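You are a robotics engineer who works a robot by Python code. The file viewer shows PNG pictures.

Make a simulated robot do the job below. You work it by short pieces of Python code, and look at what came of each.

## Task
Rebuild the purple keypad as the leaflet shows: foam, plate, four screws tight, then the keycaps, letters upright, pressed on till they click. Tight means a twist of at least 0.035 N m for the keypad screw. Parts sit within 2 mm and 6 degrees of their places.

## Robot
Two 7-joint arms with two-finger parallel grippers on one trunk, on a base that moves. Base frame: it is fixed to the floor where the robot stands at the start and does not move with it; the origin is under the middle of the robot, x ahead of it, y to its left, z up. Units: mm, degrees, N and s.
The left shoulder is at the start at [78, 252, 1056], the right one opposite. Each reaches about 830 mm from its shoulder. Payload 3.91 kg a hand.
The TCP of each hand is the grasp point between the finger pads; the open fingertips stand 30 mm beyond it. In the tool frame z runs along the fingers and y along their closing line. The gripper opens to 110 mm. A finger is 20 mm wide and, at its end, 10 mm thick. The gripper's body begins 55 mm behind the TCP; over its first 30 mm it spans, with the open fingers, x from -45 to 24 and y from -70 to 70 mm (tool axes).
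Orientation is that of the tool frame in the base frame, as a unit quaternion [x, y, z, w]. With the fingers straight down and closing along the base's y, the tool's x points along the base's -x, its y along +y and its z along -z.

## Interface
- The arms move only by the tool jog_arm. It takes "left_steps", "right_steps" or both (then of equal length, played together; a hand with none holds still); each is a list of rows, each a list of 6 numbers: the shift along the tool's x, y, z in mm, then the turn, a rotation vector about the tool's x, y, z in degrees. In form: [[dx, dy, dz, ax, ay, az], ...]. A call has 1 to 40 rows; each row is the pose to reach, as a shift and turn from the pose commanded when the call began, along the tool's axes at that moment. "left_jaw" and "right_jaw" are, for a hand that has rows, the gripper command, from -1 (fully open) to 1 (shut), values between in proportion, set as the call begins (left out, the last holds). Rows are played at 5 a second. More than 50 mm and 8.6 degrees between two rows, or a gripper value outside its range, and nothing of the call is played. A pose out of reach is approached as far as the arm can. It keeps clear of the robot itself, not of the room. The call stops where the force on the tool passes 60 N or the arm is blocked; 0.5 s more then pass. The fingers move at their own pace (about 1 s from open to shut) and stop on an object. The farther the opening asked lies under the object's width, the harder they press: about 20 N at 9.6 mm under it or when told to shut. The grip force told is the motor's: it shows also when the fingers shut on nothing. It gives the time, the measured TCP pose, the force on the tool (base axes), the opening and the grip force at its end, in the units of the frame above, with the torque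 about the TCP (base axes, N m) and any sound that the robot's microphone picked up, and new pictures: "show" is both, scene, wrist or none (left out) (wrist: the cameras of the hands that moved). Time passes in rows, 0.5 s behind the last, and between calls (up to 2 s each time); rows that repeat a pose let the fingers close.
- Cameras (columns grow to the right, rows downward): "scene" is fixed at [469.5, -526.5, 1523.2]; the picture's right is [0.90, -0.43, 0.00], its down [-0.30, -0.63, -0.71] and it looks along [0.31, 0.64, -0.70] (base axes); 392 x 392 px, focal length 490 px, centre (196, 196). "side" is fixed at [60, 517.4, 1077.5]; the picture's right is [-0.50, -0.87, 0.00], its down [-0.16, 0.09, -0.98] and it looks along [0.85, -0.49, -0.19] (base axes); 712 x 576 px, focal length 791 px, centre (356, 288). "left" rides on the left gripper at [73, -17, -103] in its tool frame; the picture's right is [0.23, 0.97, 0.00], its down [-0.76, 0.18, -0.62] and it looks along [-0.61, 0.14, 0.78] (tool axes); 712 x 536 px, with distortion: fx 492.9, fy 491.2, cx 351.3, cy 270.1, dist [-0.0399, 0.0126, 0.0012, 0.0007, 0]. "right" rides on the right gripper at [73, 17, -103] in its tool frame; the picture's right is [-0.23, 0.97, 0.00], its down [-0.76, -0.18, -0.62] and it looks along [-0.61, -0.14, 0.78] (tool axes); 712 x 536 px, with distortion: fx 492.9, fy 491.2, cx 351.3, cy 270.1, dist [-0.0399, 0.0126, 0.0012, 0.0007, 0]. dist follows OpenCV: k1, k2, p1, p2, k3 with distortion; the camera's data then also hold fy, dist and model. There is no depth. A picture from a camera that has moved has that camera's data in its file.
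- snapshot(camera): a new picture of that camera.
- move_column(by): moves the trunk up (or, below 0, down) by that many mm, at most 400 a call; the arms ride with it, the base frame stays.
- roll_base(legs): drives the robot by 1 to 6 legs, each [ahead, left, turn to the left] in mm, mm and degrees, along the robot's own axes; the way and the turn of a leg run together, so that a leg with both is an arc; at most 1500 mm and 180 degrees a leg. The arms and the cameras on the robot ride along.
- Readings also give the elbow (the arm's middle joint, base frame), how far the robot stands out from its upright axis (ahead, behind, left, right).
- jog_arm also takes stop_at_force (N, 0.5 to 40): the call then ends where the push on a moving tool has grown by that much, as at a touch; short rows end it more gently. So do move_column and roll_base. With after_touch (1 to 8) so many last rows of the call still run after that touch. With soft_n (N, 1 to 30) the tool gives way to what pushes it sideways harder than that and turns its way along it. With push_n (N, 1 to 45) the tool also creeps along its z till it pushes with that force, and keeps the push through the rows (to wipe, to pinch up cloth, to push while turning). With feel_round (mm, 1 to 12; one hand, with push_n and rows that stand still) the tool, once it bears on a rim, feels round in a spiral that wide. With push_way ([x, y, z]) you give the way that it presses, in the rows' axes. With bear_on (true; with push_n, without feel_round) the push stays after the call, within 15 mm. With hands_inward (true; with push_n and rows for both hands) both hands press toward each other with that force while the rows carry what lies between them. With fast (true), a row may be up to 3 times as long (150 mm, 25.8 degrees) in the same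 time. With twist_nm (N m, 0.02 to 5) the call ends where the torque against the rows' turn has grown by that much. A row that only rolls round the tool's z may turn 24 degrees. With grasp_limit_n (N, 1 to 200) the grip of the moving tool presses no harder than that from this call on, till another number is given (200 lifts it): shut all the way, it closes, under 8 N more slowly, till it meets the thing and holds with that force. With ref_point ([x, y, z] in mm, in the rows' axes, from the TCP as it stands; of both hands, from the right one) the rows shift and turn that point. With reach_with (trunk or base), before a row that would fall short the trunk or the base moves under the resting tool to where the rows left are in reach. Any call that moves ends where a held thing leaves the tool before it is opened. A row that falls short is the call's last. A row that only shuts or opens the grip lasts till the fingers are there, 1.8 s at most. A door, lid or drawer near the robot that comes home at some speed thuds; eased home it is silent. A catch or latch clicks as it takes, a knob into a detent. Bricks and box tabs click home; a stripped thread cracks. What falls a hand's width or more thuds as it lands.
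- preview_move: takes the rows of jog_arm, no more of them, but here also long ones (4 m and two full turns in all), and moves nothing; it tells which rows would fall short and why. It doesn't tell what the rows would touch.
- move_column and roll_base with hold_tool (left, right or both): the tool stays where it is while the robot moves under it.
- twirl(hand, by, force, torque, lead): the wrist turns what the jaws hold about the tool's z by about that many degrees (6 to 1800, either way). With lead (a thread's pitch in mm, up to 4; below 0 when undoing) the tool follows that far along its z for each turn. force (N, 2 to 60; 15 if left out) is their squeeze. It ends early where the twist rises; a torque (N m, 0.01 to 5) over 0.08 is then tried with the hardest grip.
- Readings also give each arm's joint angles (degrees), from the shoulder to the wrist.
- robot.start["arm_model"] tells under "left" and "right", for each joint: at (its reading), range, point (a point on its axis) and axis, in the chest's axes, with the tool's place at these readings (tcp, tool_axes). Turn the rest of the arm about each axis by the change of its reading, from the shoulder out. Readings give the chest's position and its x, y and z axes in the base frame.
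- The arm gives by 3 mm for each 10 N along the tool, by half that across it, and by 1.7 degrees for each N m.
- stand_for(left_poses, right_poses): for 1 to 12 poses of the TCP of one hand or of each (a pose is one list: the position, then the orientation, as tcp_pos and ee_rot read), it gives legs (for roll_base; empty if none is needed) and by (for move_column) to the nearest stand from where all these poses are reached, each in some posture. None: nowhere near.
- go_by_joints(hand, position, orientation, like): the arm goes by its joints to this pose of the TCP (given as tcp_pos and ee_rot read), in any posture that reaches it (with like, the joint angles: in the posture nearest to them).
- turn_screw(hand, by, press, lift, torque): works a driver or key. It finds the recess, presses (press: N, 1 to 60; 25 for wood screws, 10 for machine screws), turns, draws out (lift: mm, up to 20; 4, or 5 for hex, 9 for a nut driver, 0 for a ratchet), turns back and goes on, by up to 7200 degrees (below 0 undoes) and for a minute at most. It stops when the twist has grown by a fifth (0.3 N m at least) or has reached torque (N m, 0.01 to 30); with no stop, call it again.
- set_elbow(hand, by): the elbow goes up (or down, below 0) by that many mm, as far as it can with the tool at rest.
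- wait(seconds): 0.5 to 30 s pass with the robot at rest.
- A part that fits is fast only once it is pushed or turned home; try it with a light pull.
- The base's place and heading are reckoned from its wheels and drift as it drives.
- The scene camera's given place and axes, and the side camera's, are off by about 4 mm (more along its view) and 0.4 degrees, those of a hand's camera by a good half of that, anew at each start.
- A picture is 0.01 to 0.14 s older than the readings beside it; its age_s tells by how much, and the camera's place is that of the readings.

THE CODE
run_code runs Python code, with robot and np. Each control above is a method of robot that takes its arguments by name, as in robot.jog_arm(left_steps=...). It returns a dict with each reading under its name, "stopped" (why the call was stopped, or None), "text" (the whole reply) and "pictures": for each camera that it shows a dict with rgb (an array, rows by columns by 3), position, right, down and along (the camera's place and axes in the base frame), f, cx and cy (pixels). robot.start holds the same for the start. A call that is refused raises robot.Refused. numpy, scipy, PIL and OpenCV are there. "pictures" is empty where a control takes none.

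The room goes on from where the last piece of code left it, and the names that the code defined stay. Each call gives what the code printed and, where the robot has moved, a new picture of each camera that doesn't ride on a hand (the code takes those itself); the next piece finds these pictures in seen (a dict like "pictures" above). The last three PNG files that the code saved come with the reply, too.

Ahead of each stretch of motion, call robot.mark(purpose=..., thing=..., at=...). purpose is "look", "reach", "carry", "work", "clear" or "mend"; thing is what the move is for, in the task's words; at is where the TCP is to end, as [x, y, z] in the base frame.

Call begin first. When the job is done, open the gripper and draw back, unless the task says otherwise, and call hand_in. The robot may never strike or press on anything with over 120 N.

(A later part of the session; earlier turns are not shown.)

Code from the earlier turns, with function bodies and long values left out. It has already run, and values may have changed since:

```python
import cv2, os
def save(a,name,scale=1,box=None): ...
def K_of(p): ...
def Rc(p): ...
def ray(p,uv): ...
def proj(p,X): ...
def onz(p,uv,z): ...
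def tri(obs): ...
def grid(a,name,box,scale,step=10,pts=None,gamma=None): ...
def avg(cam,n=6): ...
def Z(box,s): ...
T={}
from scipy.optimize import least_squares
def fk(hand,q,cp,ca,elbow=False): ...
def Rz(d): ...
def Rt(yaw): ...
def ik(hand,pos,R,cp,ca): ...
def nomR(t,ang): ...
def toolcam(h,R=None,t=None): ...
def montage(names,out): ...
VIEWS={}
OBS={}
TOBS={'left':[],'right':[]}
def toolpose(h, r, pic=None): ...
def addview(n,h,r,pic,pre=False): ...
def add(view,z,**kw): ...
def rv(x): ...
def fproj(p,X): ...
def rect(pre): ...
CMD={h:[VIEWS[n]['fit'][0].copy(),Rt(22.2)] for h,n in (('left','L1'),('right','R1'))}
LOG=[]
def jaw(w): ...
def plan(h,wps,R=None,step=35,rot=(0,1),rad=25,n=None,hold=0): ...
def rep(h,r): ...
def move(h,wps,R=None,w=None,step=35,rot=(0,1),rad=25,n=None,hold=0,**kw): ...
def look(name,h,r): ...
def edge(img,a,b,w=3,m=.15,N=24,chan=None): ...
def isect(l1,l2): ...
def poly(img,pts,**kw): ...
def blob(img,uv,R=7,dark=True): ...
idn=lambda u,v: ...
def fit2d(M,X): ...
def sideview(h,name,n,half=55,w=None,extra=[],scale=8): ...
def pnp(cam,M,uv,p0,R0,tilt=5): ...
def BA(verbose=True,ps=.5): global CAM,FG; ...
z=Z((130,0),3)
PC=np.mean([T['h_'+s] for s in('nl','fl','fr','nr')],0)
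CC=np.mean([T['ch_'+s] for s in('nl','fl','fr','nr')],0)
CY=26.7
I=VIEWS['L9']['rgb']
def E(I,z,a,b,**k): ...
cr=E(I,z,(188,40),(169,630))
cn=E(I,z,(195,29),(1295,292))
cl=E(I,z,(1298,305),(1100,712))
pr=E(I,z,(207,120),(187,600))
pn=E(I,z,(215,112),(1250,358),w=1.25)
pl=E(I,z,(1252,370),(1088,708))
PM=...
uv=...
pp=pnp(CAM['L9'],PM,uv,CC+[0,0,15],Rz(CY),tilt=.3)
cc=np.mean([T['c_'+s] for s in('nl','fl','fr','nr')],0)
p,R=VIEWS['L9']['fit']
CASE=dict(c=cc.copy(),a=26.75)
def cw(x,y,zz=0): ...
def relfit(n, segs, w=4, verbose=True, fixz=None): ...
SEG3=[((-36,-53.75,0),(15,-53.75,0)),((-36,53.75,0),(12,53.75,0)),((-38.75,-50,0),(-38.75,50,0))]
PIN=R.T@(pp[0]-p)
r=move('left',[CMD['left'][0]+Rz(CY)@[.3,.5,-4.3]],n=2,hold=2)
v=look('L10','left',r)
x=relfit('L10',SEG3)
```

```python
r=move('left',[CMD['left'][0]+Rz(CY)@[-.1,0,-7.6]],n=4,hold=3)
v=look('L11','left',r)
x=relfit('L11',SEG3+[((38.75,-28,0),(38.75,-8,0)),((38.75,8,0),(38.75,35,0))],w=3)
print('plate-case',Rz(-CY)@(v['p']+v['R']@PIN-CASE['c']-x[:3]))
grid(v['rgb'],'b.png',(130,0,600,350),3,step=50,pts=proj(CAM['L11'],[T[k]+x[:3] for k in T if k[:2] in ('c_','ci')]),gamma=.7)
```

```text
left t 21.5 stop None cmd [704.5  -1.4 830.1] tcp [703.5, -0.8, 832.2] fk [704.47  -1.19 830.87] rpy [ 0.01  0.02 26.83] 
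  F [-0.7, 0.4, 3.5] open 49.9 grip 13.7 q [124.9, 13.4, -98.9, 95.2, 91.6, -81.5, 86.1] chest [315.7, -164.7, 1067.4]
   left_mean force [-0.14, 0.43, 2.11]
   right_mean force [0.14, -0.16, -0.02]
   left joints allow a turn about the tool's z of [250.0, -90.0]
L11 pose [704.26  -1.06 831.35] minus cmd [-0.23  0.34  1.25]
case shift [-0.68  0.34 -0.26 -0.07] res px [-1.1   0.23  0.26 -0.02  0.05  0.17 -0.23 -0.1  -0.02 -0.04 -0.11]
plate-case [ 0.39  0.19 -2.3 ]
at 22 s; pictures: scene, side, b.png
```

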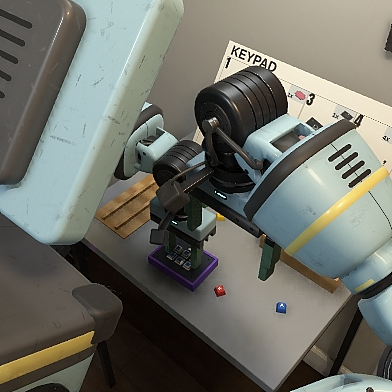

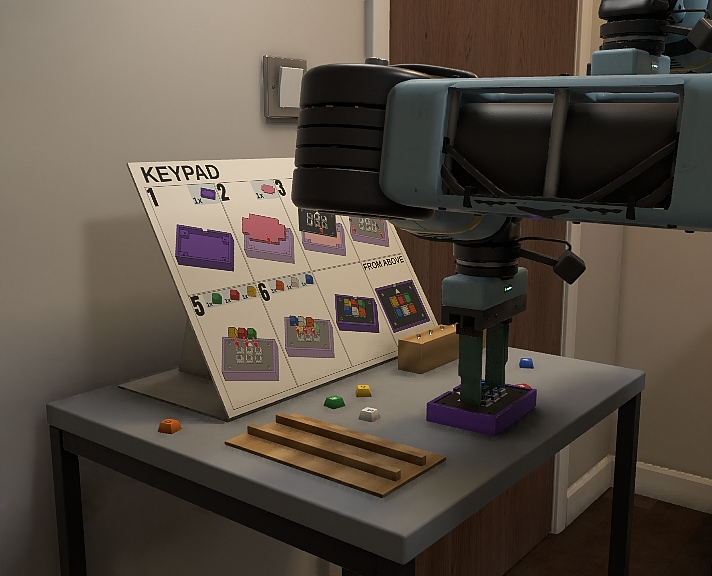

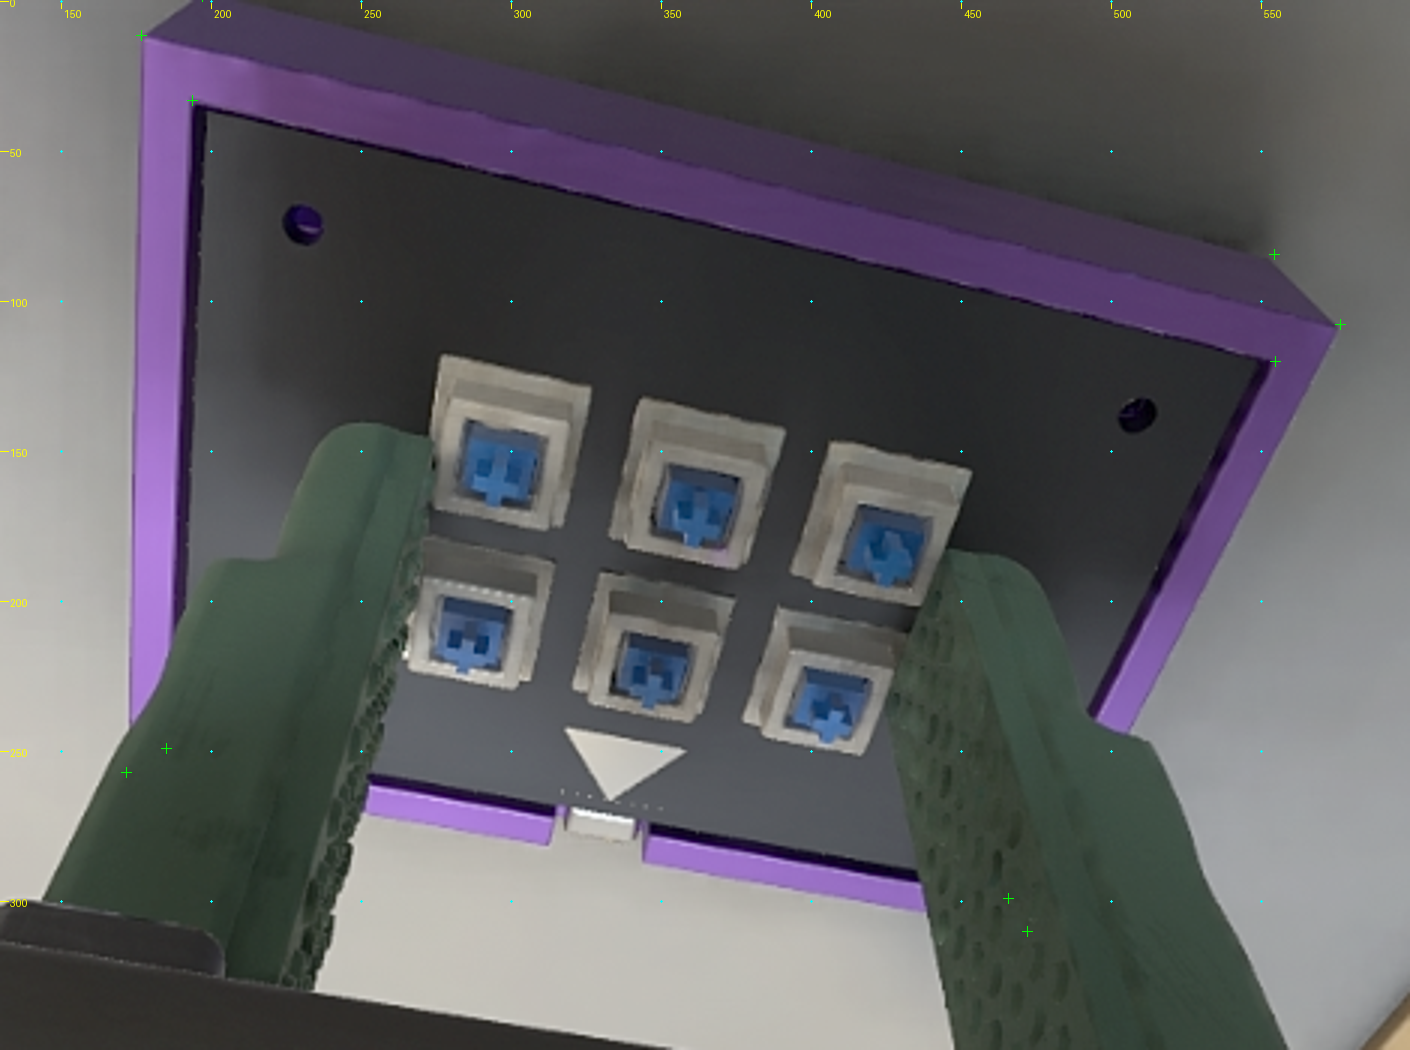

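```python
def move2(L,Rr,**kw):
    a={};pl={}
    for h,d in (('left',L),('right',Rr)):
        d=dict(d);w=d.pop('w',None);dl=d.pop('delay',0);rows,p,R=plan(h,**d);pl[h]=[[[0.]*6]*dl+rows,p,R]
        if w is not None:a[h+'_jaw']=jaw(w)
    n=max(len(v[0]) for v in pl.values())
    for h,v in pl.items(): a[h+'_steps']=v[0]+[v[0][-1]]*(n-len(v[0]))
    r=robot.jog_arm(**a,**kw)
    for h,v in pl.items():
        CMD[h]=[toolpose(h,r)[0],v[2]] if r['stopped'] else [v[1],v[2]];rep(h,r);LOG.append((h,CMD[h][0].copy(),v[2],r))
    return r
for k in ['s1','s2','s3','s4','drv_hole','drv_top']+list('QWEASD'):print(k,T[k])
for yw in (65,75,85,95):
    rows,_,_=plan('right',[T['s4']+[0,0,80]-Rt(yw)@[6,0,0],T['s4']+[0,0,27]-Rt(yw)@[6,0,0]],Rt(yw));print(yw,robot.preview_move(right_steps=rows)['text'])
robot.mark(purpose='clear',thing='plate',at=[720,200,900])
r=move('left',[CMD['left'][0]+[0,0,.8]],w=60,n=1)
r=move('left',[CMD['left'][0]+[0,0,40],[720,200,900]],Rt(22.5),step=42,rot=(.2,1))
v=look('L12','left',r)
grid(v['rgb'],'c.png',(0,0,712,420),2,step=50,pts=proj(CAM['L12'],[T[k] for k in 'SEQD']))
DX=5.5
g=T['s1']-Rt(26.7)@[DX,0,0]
robot.mark(purpose='reach',thing='screw 1',at=list(g+[0,0,27]))
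r=move('right',[g+[-25,0,90],g+[0,0,40]],Rt(26.7),w=14,step=42,hold=2)
v=look('R2','right',r)
grid(v['rgb'],'b.png',(0,0,712,420),2,step=50,pts=proj(CAM['R2'],[T[k] for k in T if k[:3] in ('blk','drv','s1','s2','s3','s4')]))
sd=sideview('right','a.png','R2')
```

```text
s1 [882.28 -37.15 824.44]
s2 [893.01 -62.93 824.44]
s3 [903.91 -88.76 824.45]
s4 [ 914.8  -114.55  824.45]
drv_hole [ 931.37 -151.98  820.02]
drv_top [ 931.94 -149.03  936.55]
Q [826.42  76.01 789.59]
W [739.28 -85.38 789.58]
E [806.84 124.68 789.62]
A [ 821.76 -163.33  789.58]
S [753.01 109.38 789.56]
D [823.74 304.94 789.59]
65 right hand would fall short: row 11, 12, 13 (row 11: joint 7 at its end (1 is at the shoulder); short by 5.0 mm and 1.0 degrees; another posture of the arm reaches the last pose; with reach_with the robot looks for a place from which the rows are in reach)
75 right hand would fall short: row 10, 11, 12, 13 (row 10: joint 7 at its end (1 is at the shoulder); short by 11.0 mm and 2.0 degrees; another posture of the arm reaches the last pose; with reach_with the robot looks for a place from which the rows are in reach)
85 right hand would fall short: row 9, 10, 11, 12, 13 (row 9: joint 7 at its end (1 is at the shoulder); short by 5.0 mm and 1.0 degrees; another posture of the arm reaches the last pose; with reach_with the robot looks for a place from which the rows are in reach)
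95 right hand would fall short: row 9, 10, 11, 12, 13 (row 9: joint 7 at its end (1 is at the shoulder); short by 25.0 mm and 5.0 degrees; another posture of the arm reaches the last pose; with reach_with the robot looks for a place from which the rows are in reach)
left t 22.5 stop None cmd [704.5  -1.4 830.9] tcp [704.4, -0.4, 831.0] fk [704.59  -1.12 830.11] rpy [ 0.02  0.03 26.89] 
  F [-0.5, 0.7, 0.1] open 59.7 grip 0.0 q [124.8, 13.4, -98.9, 95.2, 91.5, -81.5, 86.1] chest [315.9, -164.6, 1067.4]
   left joints allow a turn about the tool's z of [250.0, -90.0]
left t 24.7 stop None cmd [720. 200. 900.] tcp [718.5, 200.4, 897.6] fk [719.61 200.45 898.12] rpy [ 0.03 -0.02 22.73] 
  F [-0.9, 0.9, -1.0] open 59.7 grip 0.1 q [130.1, 34.4, -95.8, 88.5, 96.3, -88.6, 54.1] chest [315.7, -164.8, 1067.4]
   left joints allow a turn about the tool's z of [220.0, -120.0]
L12 pose [718.96 200.37 898.05] minus cmd [-1.04  0.37 -1.95]
right t 27.3 stop None cmd [887.19 -34.67 864.44] tcp [888.0, -33.9, 864.6] fk [888.12 -34.96 864.75] rpy [-0.1   0.02 26.41] 
  F [-0.3, -0.7, 0.3] open 14.2 grip 0.0 q [123.0, 13.5, -91.1, 60.5, -89.2, 89.4, -137.1] chest [315.8, -164.6, 1066.8]
   left_mean force [0.21, 0.13, -0.18]
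   right_mean force [-0.14, 0.41, -0.33]
   right joints allow a turn about the tool's z of [310.0, -30.0]
R2 pose [887.47 -34.57 864.45] minus cmd [0.28 0.11 0.01]
at 27 s; pictures: scene, side, c.png, b.png, a.png
```

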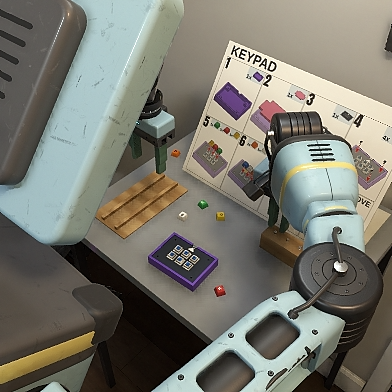

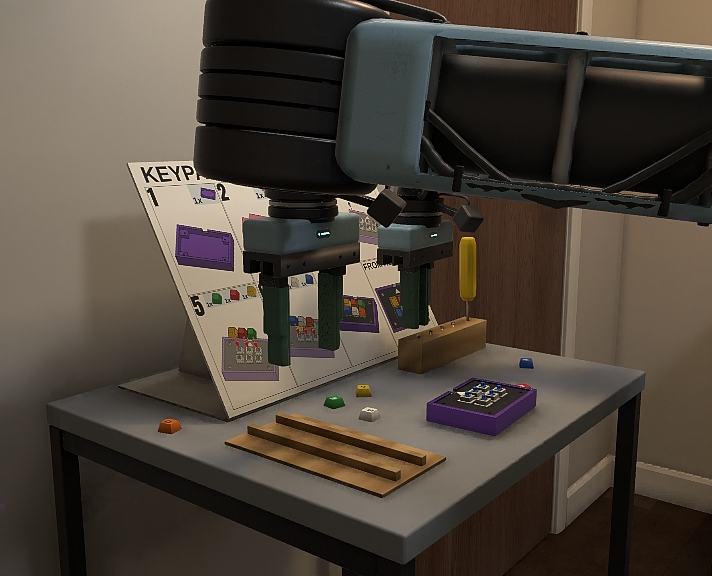

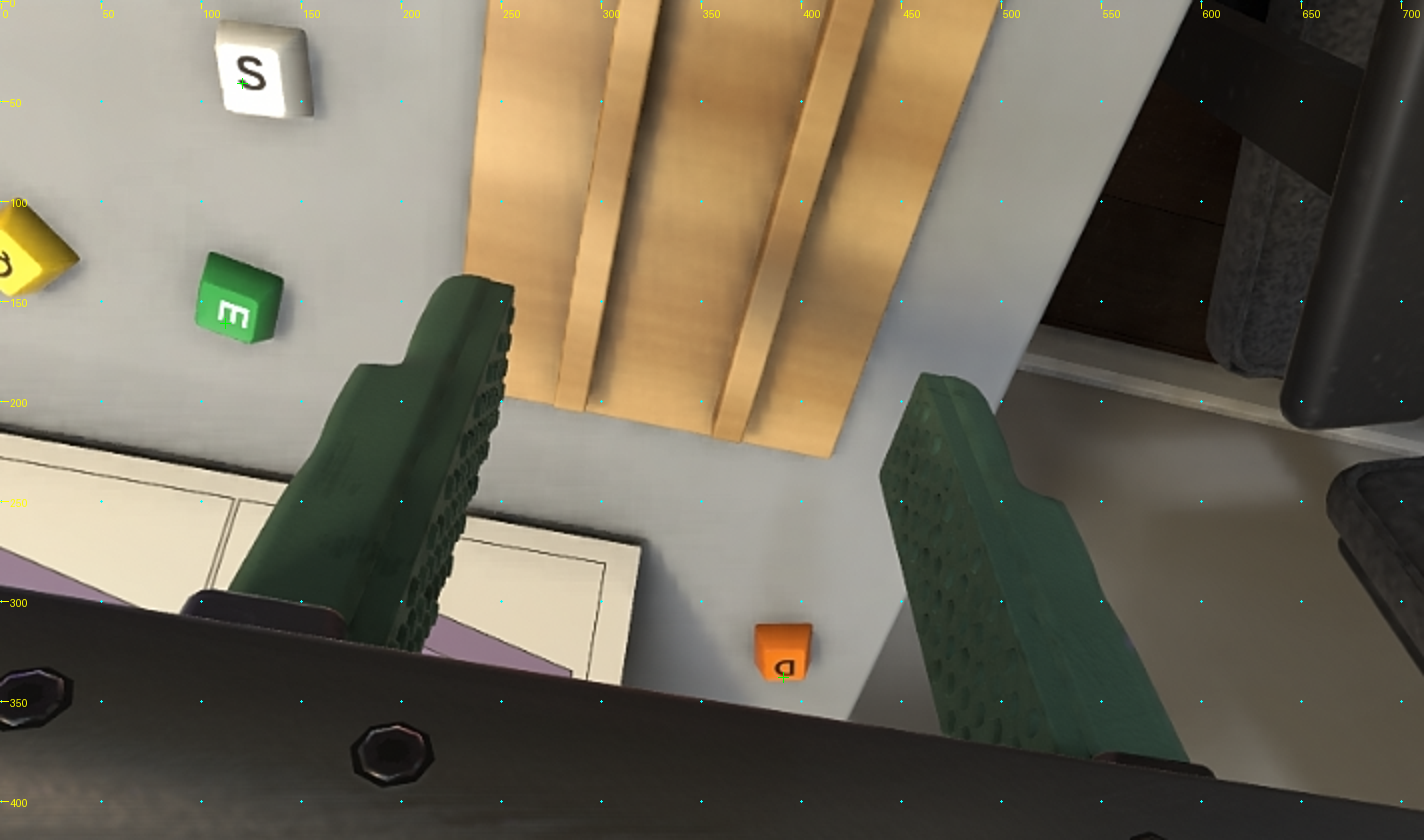

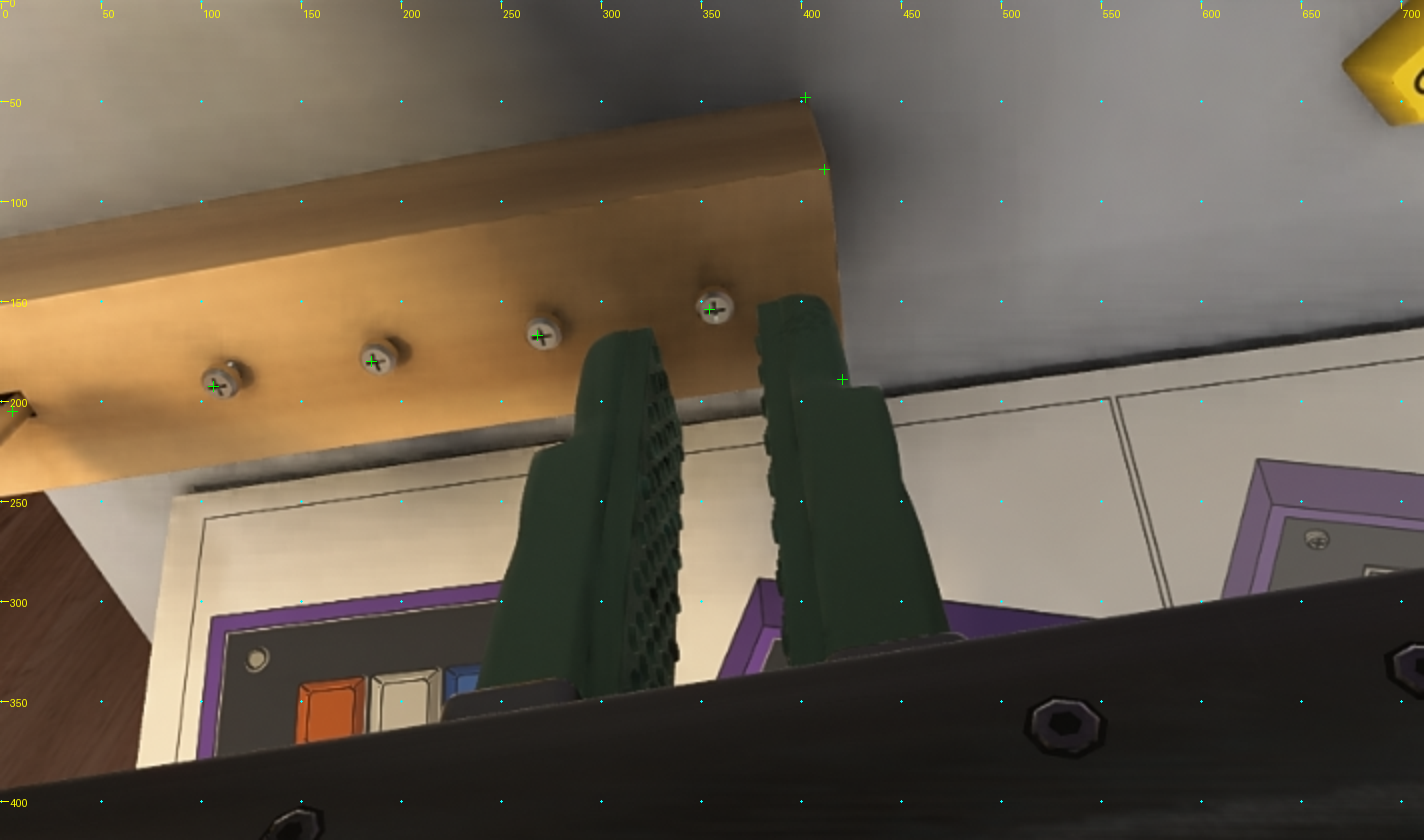

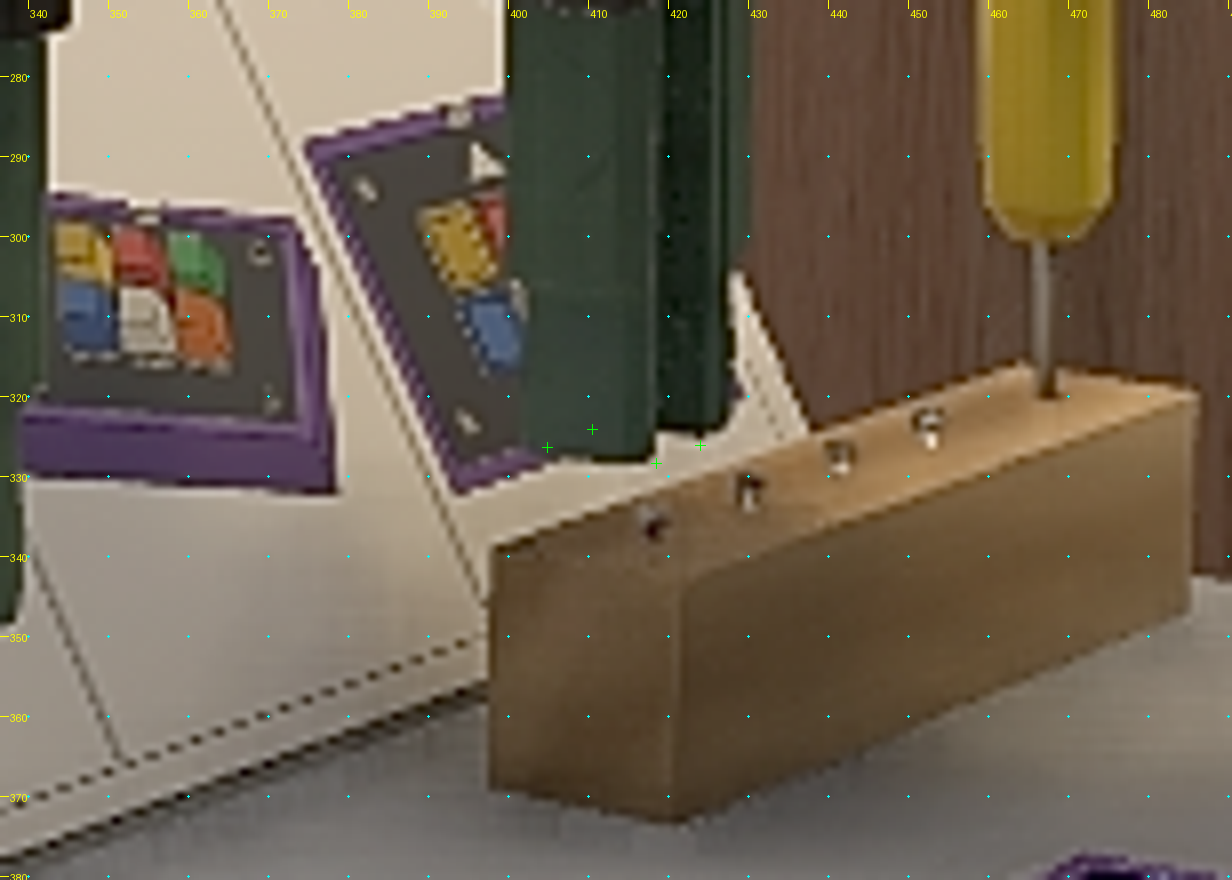

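```python
grid(VIEWS['R2']['rgb'],'a.png',(250,40,440,215),7,pts=proj(CAM['R2'],[T[k] for k in T if k[:3] in ('blk','drv','s1','s2','s3','s4')]),gamma=.7)
grid(VIEWS['R2']['rgb'],'b.png',(0,150,220,230),7,gamma=.8)
grid(VIEWS['L12']['rgb'],'t1.bmp',(0,0,170,180),5,pts=proj(CAM['L12'],[T[k] for k in 'SEQD']))
grid(VIEWS['L12']['rgb'],'t2.bmp',(360,290,420,360),10,pts=proj(CAM['L12'],[T[k] for k in 'SEQD']))
montage(['t1.bmp','t2.bmp'],'c.png');print(proj(CAM['L12'],[T[k] for k in 'SEQD']))
```

```text
[[120.91  41.5 ]
 [112.06 161.  ]
 [ -5.4  136.92]
 [391.14 338.47]]
at 27 s; pictures: a.png, b.png, c.png
```

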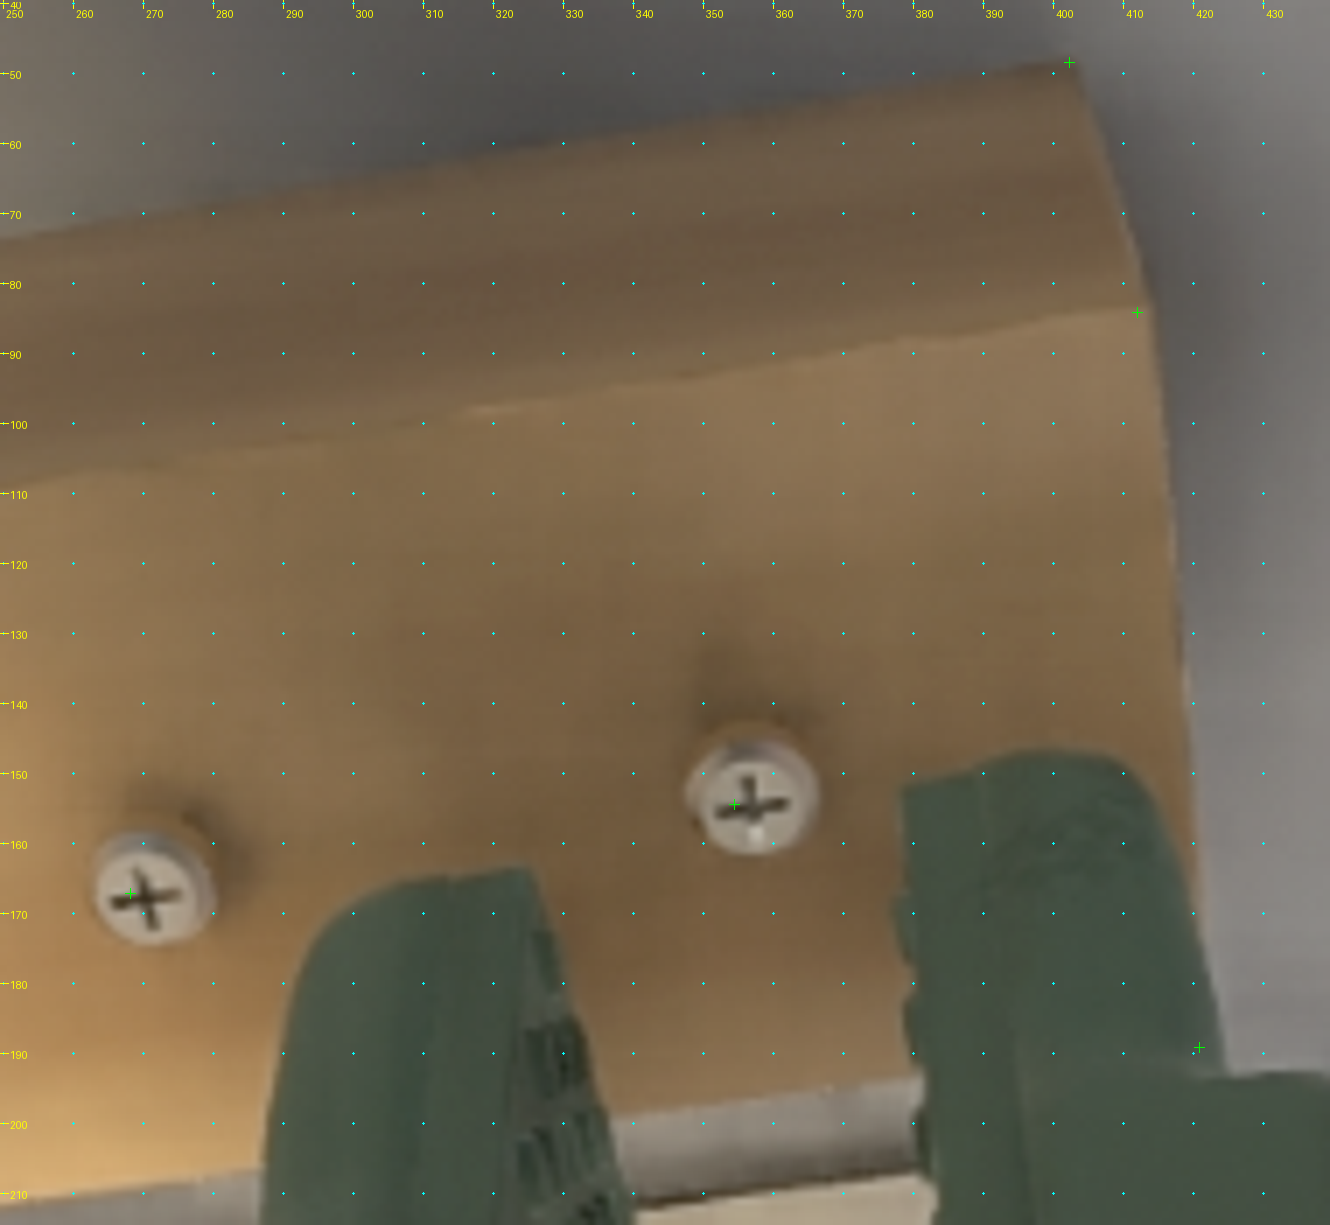

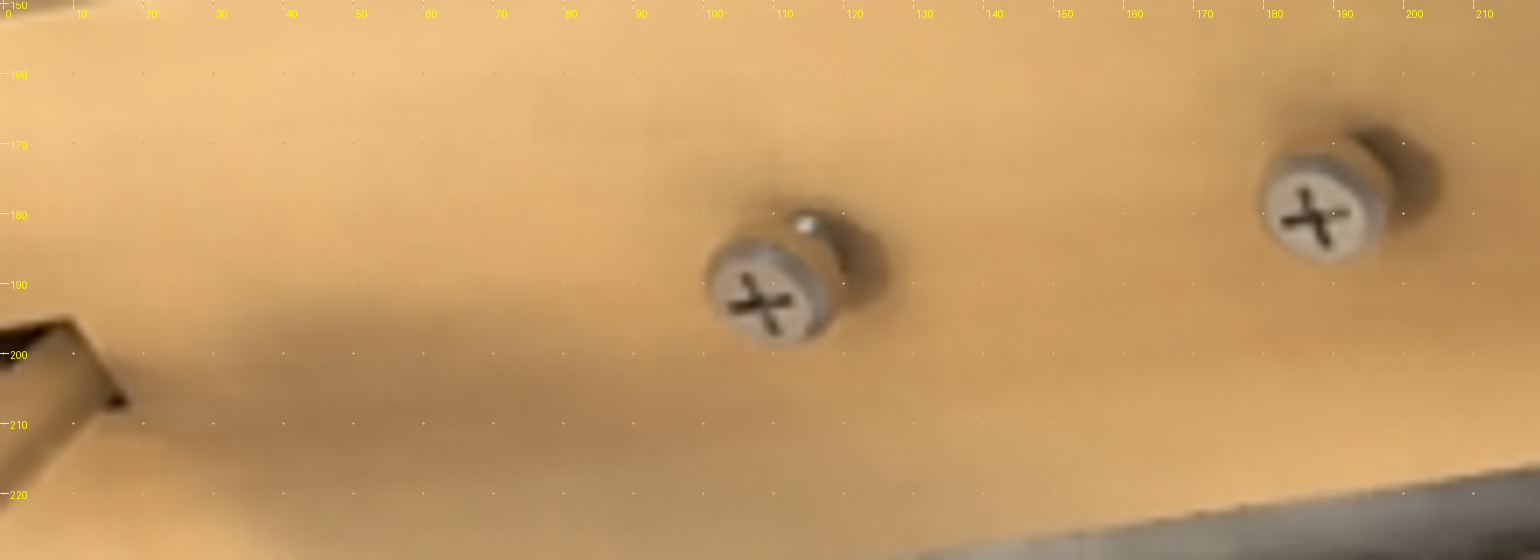

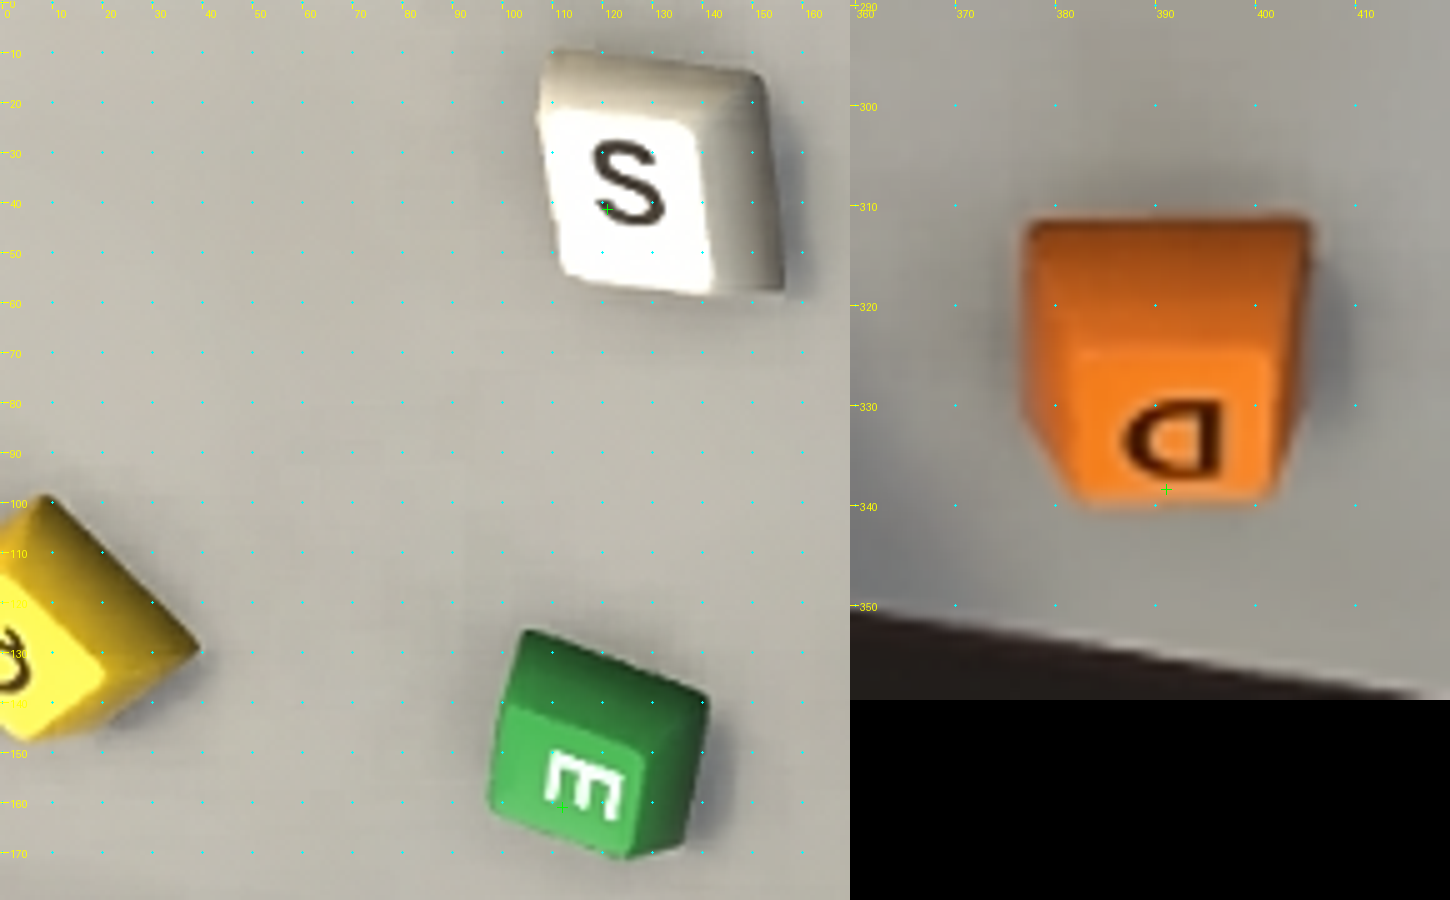

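```python
add('R2',Z((250,40),7),s1=(752,809),s2=(146,899),blk_nl=(1151,305),blk_nlb=(1074,58))
add('R2',Z((0,150),7),s3=(1315,217),s4=(760,304))
w=VIEWS['R2']['r']['right_opening']/2;zz=Z((250,40),7)
TOBS['right']+=[((10,-w,30),zz(534,866)),((10,w,30),zz(899,786))]
v=look('L13','left',r)
print(np.abs(v['rgb']-VIEWS['L12']['rgb']).mean(),r['left_joint angles'])
add('L13',Z((0,0),5),S=(629,183),E=(584,785));add('L13',Z((360,290),10),D=(1174-850,439))
BA()
for k in ['s1','s2','s3','s4','drv_hole','drv_top','blk_nl']+list('QWEASD'):print(k,T[k])
def topview(n,c,half=14,res=.07,a=26.75):
    s=np.arange(-half,half,res);X=np.array(c)+(-s[:,None,None])*Rz(a)[:,0]+(-s[None,:,None])*Rz(a)[:,1]
    uv=proj(CAM[n],X.reshape(-1,3)).reshape(len(s),len(s),2).astype(np.float32)
    return np.clip(cv2.remap(VIEWS[n]['rgb'].astype(np.float32),uv[...,0],uv[...,1],cv2.INTER_CUBIC),0,255)
save(np.vstack([np.hstack([topview(n,T[k]) for n,k in row]) for row in [[('left','Q'),('R1','W'),('L13','E')],[('R1','A'),('L13','S'),('L13','D')]]]),'a.png')
```

```text
L13 pose [718.73 200.59 898.12] minus cmd [-1.27  0.59 -1.88]
9.539602199675777 [130.2, 34.5, -95.8, 88.6, 96.3, -88.7, 54.2]
it 2 chi2 255.81675996917693 391
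L [-0.65 -0.18  1.44  0.08  0.08  0.01] [0.26 0.47 0.61 0.07 0.08 0.07] 
R [-2.65  0.51  0.88  0.07 -0.42 -0.27] [0.24 0.47 0.64 0.08 0.08 0.06] 
finger [-0.28  0.78 -0.11] [0.08 0.12 0.66] pt sd [0.31 0.31 0.77]
L2 [-0.97  0.21 -0.1 ] fit-cmd [-1.47 -1.82 -0.8 ]
L3 [-0.2  -0.28 -0.35] fit-cmd [1.26 1.04 0.38]
L4 [ 0.41  0.22 -1.72] fit-cmd [-1.04  0.15 -1.64]
L5 [-0.22 -0.16 -0.3 ] fit-cmd [-0.73 -0.7   1.16]
L6 [-0.14  0.19 -0.23] fit-cmd [-0.43  0.21  0.55]
L7 [-0.11  0.39  0.41] fit-cmd [ 0.1  -0.15  0.82]
L8 [-0.12 -0.28  0.04] fit-cmd [-0.19  0.19 -0.07]
L9 [0.2  0.21 0.68] fit-cmd [ 0.22 -0.98  0.49]
R2 [ 0.   -0.22 -0.09] fit-cmd [ 0.28 -0.11 -0.08]
L13 [ 1.45 -0.41  1.86] fit-cmd [ 0.18  0.18 -0.01]
res pl_nr left [-0.21  1.07]
res c_nl_b scene [0.01 1.08]
s1 [882.5  -36.57 823.99]
s2 [893.31 -62.43 823.99]
s3 [904.12 -88.3  823.99]
s4 [ 914.99 -114.18  824.  ]
drv_hole [ 931.52 -151.58  819.66]
drv_top [ 932.11 -148.57  936.19]
blk_nl [858.09 -25.22 819.61]
Q [826.4   76.25 789.13]
W [739.39 -85.15 789.13]
E [806.7  125.14 789.16]
A [ 821.96 -163.05  789.13]
S [752.77 109.59 789.11]
D [823.3  304.74 789.12]
at 27 s; pictures: a.png
```

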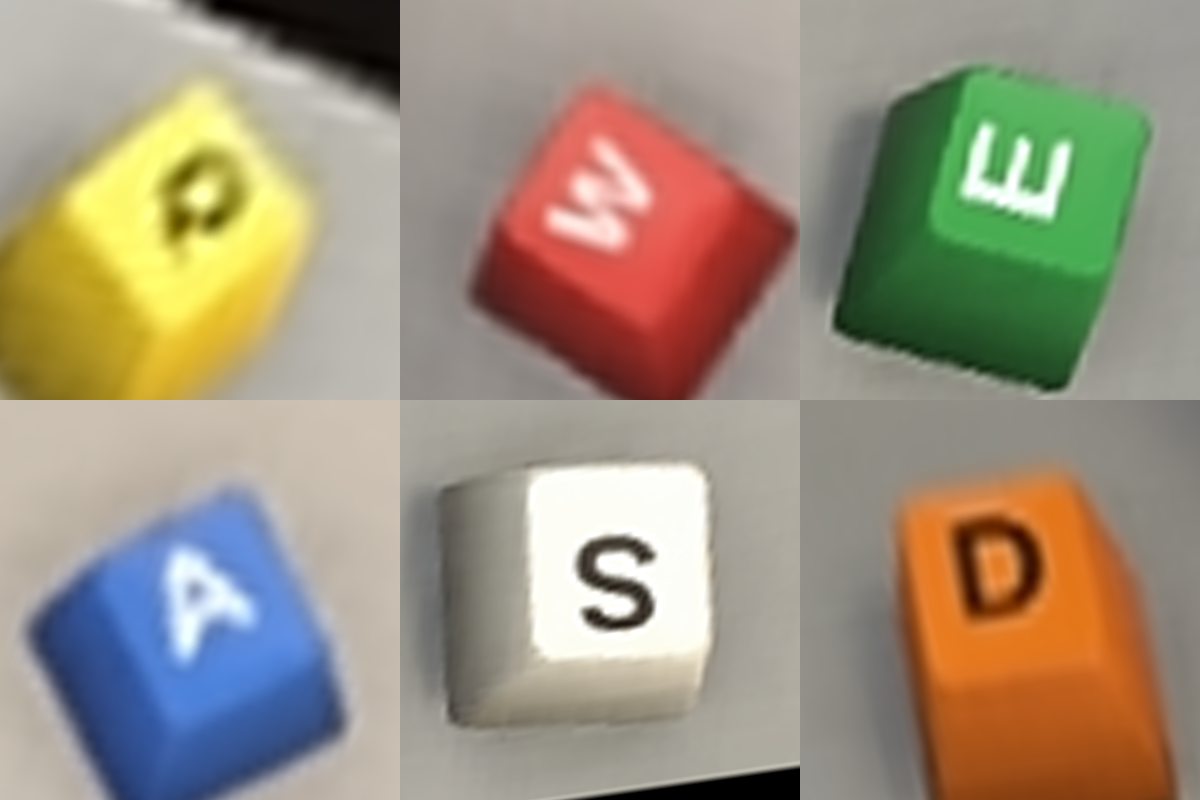

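```python
DX=5.0
g=T['s1']-Rt(26.7)@[DX,0,0]
r=move('right',[g+[0,0,26.8]],step=6,hold=2)
v=look('R3','right',r)
grid(v['rgb'],'a.png',(250,40,440,215),7,pts=proj(CAM['R3'],[T[k] for k in T if k[:3] in ('blk','drv','s1','s2','s3','s4')]),gamma=.7)
sd=sideview('right','b.png','R3',half=25,scale=14)
```

```text
right t 28.4 stop None cmd [886.97 -34.32 850.79] tcp [888.3, -35.2, 850.2] fk [887.73 -34.03 849.48] rpy [-0.11  0.03 26.4 ] 
  F [-0.7, 0.5, 0.0] open 14.2 grip 0.0 q [121.7, 13.3, -91.6, 60.3, -89.9, 88.1, -137.1] chest [315.9, -164.6, 1066.8]
   left_mean force [-0.5, 0.02, -0.27]
   right_mean force [0.2, -0.41, -0.59]
   right joints allow a turn about the tool's z of [310.0, -30.0]
R3 pose [887.27 -34.26 849.52] minus cmd [ 0.3   0.06 -1.27]
at 28 s; pictures: scene, side, a.png, b.png
```

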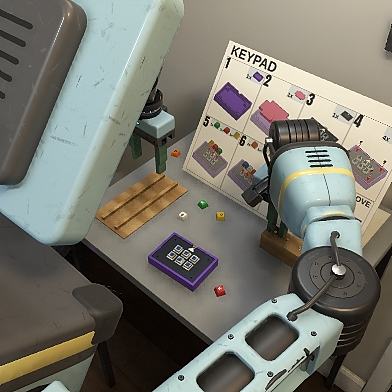

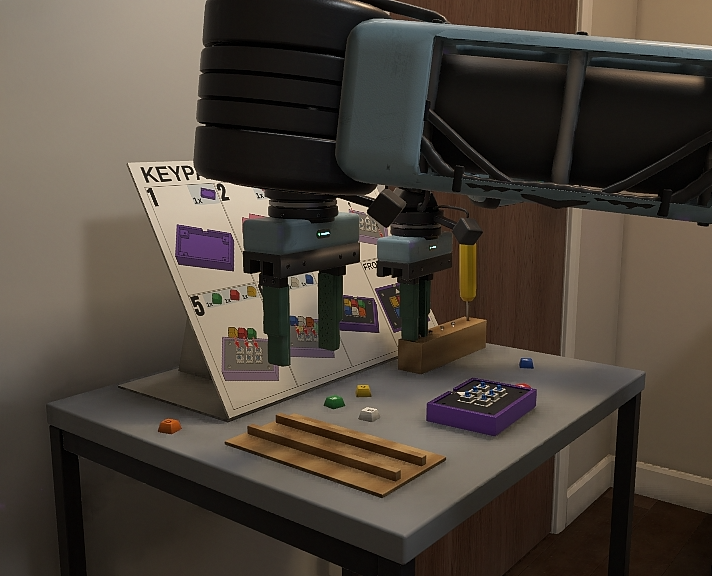

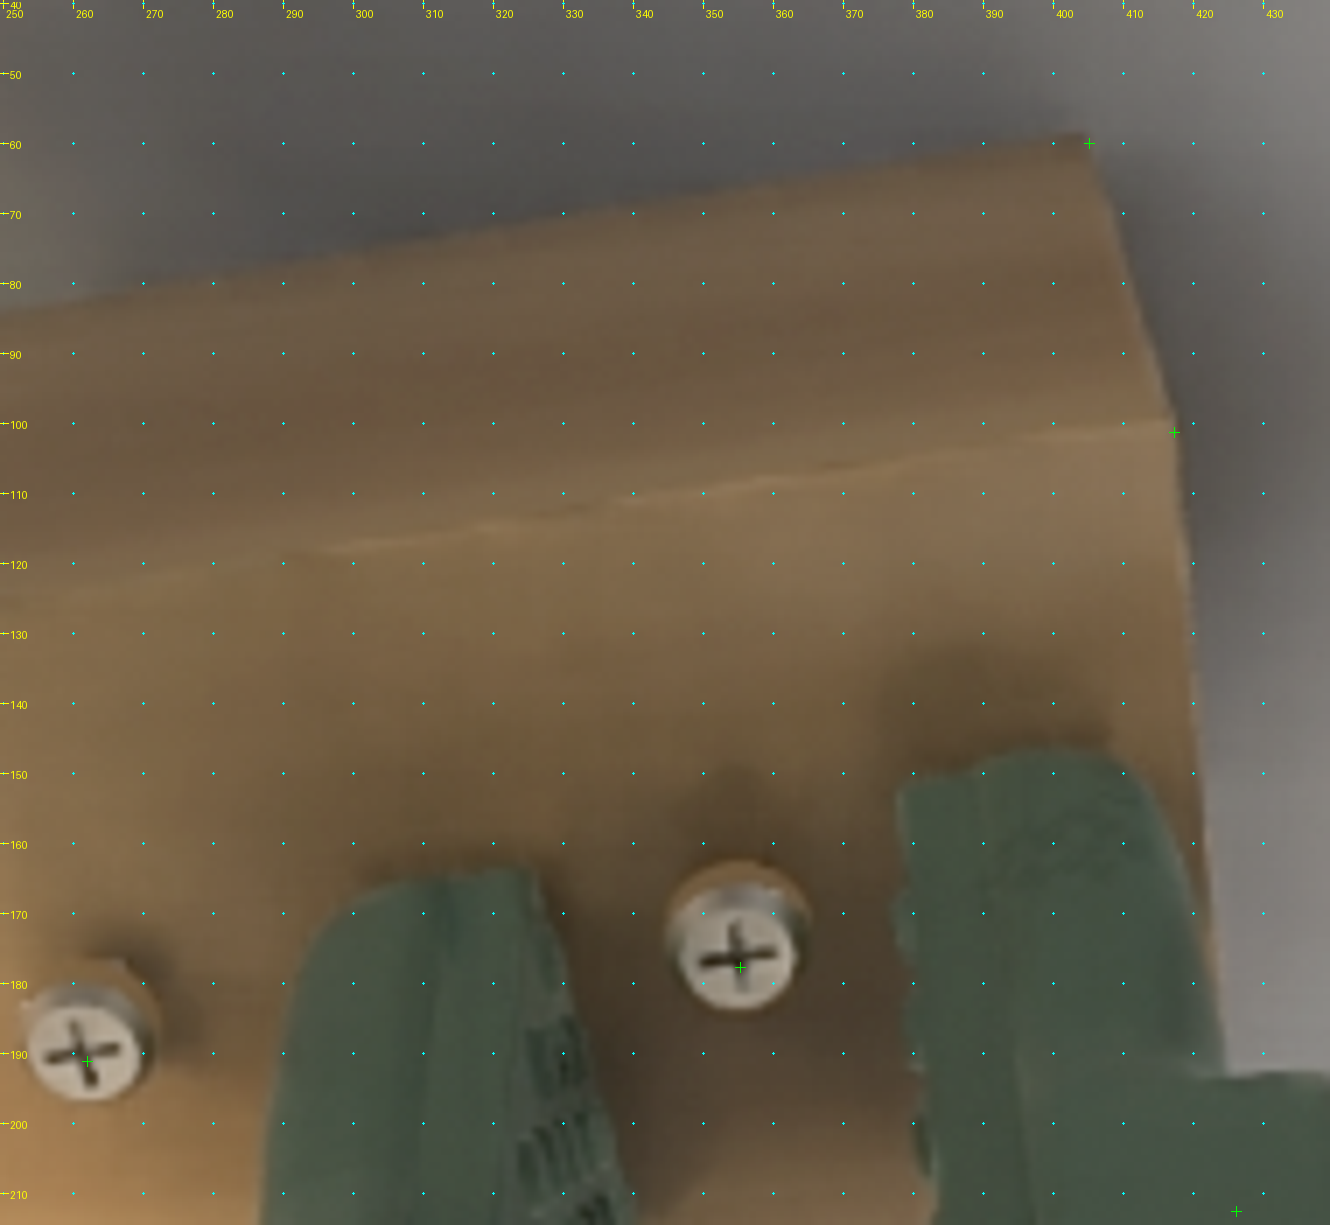

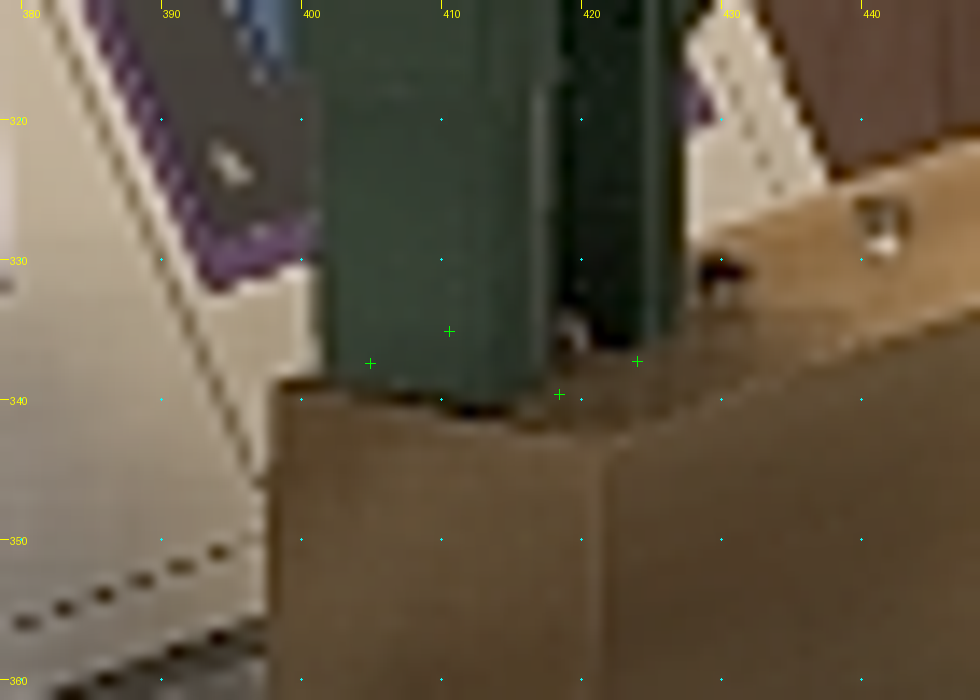

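```python
zz=Z((250,40),7)
add('R3',zz,s1=(738,958),s2=(83,1053),blk_nl=(1176,418),blk_nlb=(1087,131))
I=VIEWS['R3']['rgb']
for k in('s3','s4'): OBS[k]['R3']=tuple(blob(I,proj(CAM['R3'],T[k])[0]+[0,-1],6))
BA(False);p,R=VIEWS['R3']['fit'];print(p,R.T@(T['s1']-p),T['blk_nl'])
r=move('right',[CMD['right'][0]],w=0,grasp_limit_n=12)
robot.mark(purpose='carry',thing='screw 1',at=list(cw(26,40,32)))
r=move('right',[CMD['right'][0]+[0,0,20]],step=7)
v=look('R4','right',r)
grid(v['rgb'],'a.png',(300,110,410,215),11,pts=proj(CAM['R4'],[T['s1']-[0,0,4.4]]),gamma=.7)
sd=sideview('right','b.png','R4',half=25,scale=14)
```

```text
[887.62 -34.11 849.43] [ 5.81  0.13 25.4 ] [857.91 -25.23 819.65]
right t 29.3 stop None cmd [886.97 -34.32 850.79] tcp [888.4, -35.1, 850.1] fk [887.74 -34.01 849.48] rpy [-0.11  0.03 26.73] 
  F [0.2, 0.1, 0.0] open 4.7 grip 20.0 q [121.7, 13.3, -91.6, 60.3, -89.9, 88.1, -137.5] chest [315.9, -164.6, 1066.8]
   left_mean force [0.22, -0.32, -0.18]
   right_mean force [0.27, 0.2, 0.13]
   right joints allow a turn about the tool's z of [310.0, -30.0]
right t 30.5 stop None cmd [886.97 -34.32 870.79] tcp [888.2, -32.8, 870.6] fk [888.14 -33.31 870.11] rpy [-0.01  0.01 26.72] 
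  F [0.0, -0.5, 0.9] open 5.1 grip 12.4 q [123.4, 13.2, -90.8, 60.1, -89.0, 89.9, -137.6] chest [315.9, -164.6, 1066.8]
   right joints allow a turn about the tool's z of [310.0, -30.0]
R4 pose [887.79 -33.07 870.23] minus cmd [ 0.82  1.25 -0.56]
at 30 s; pictures: scene, side, a.png, b.png
```

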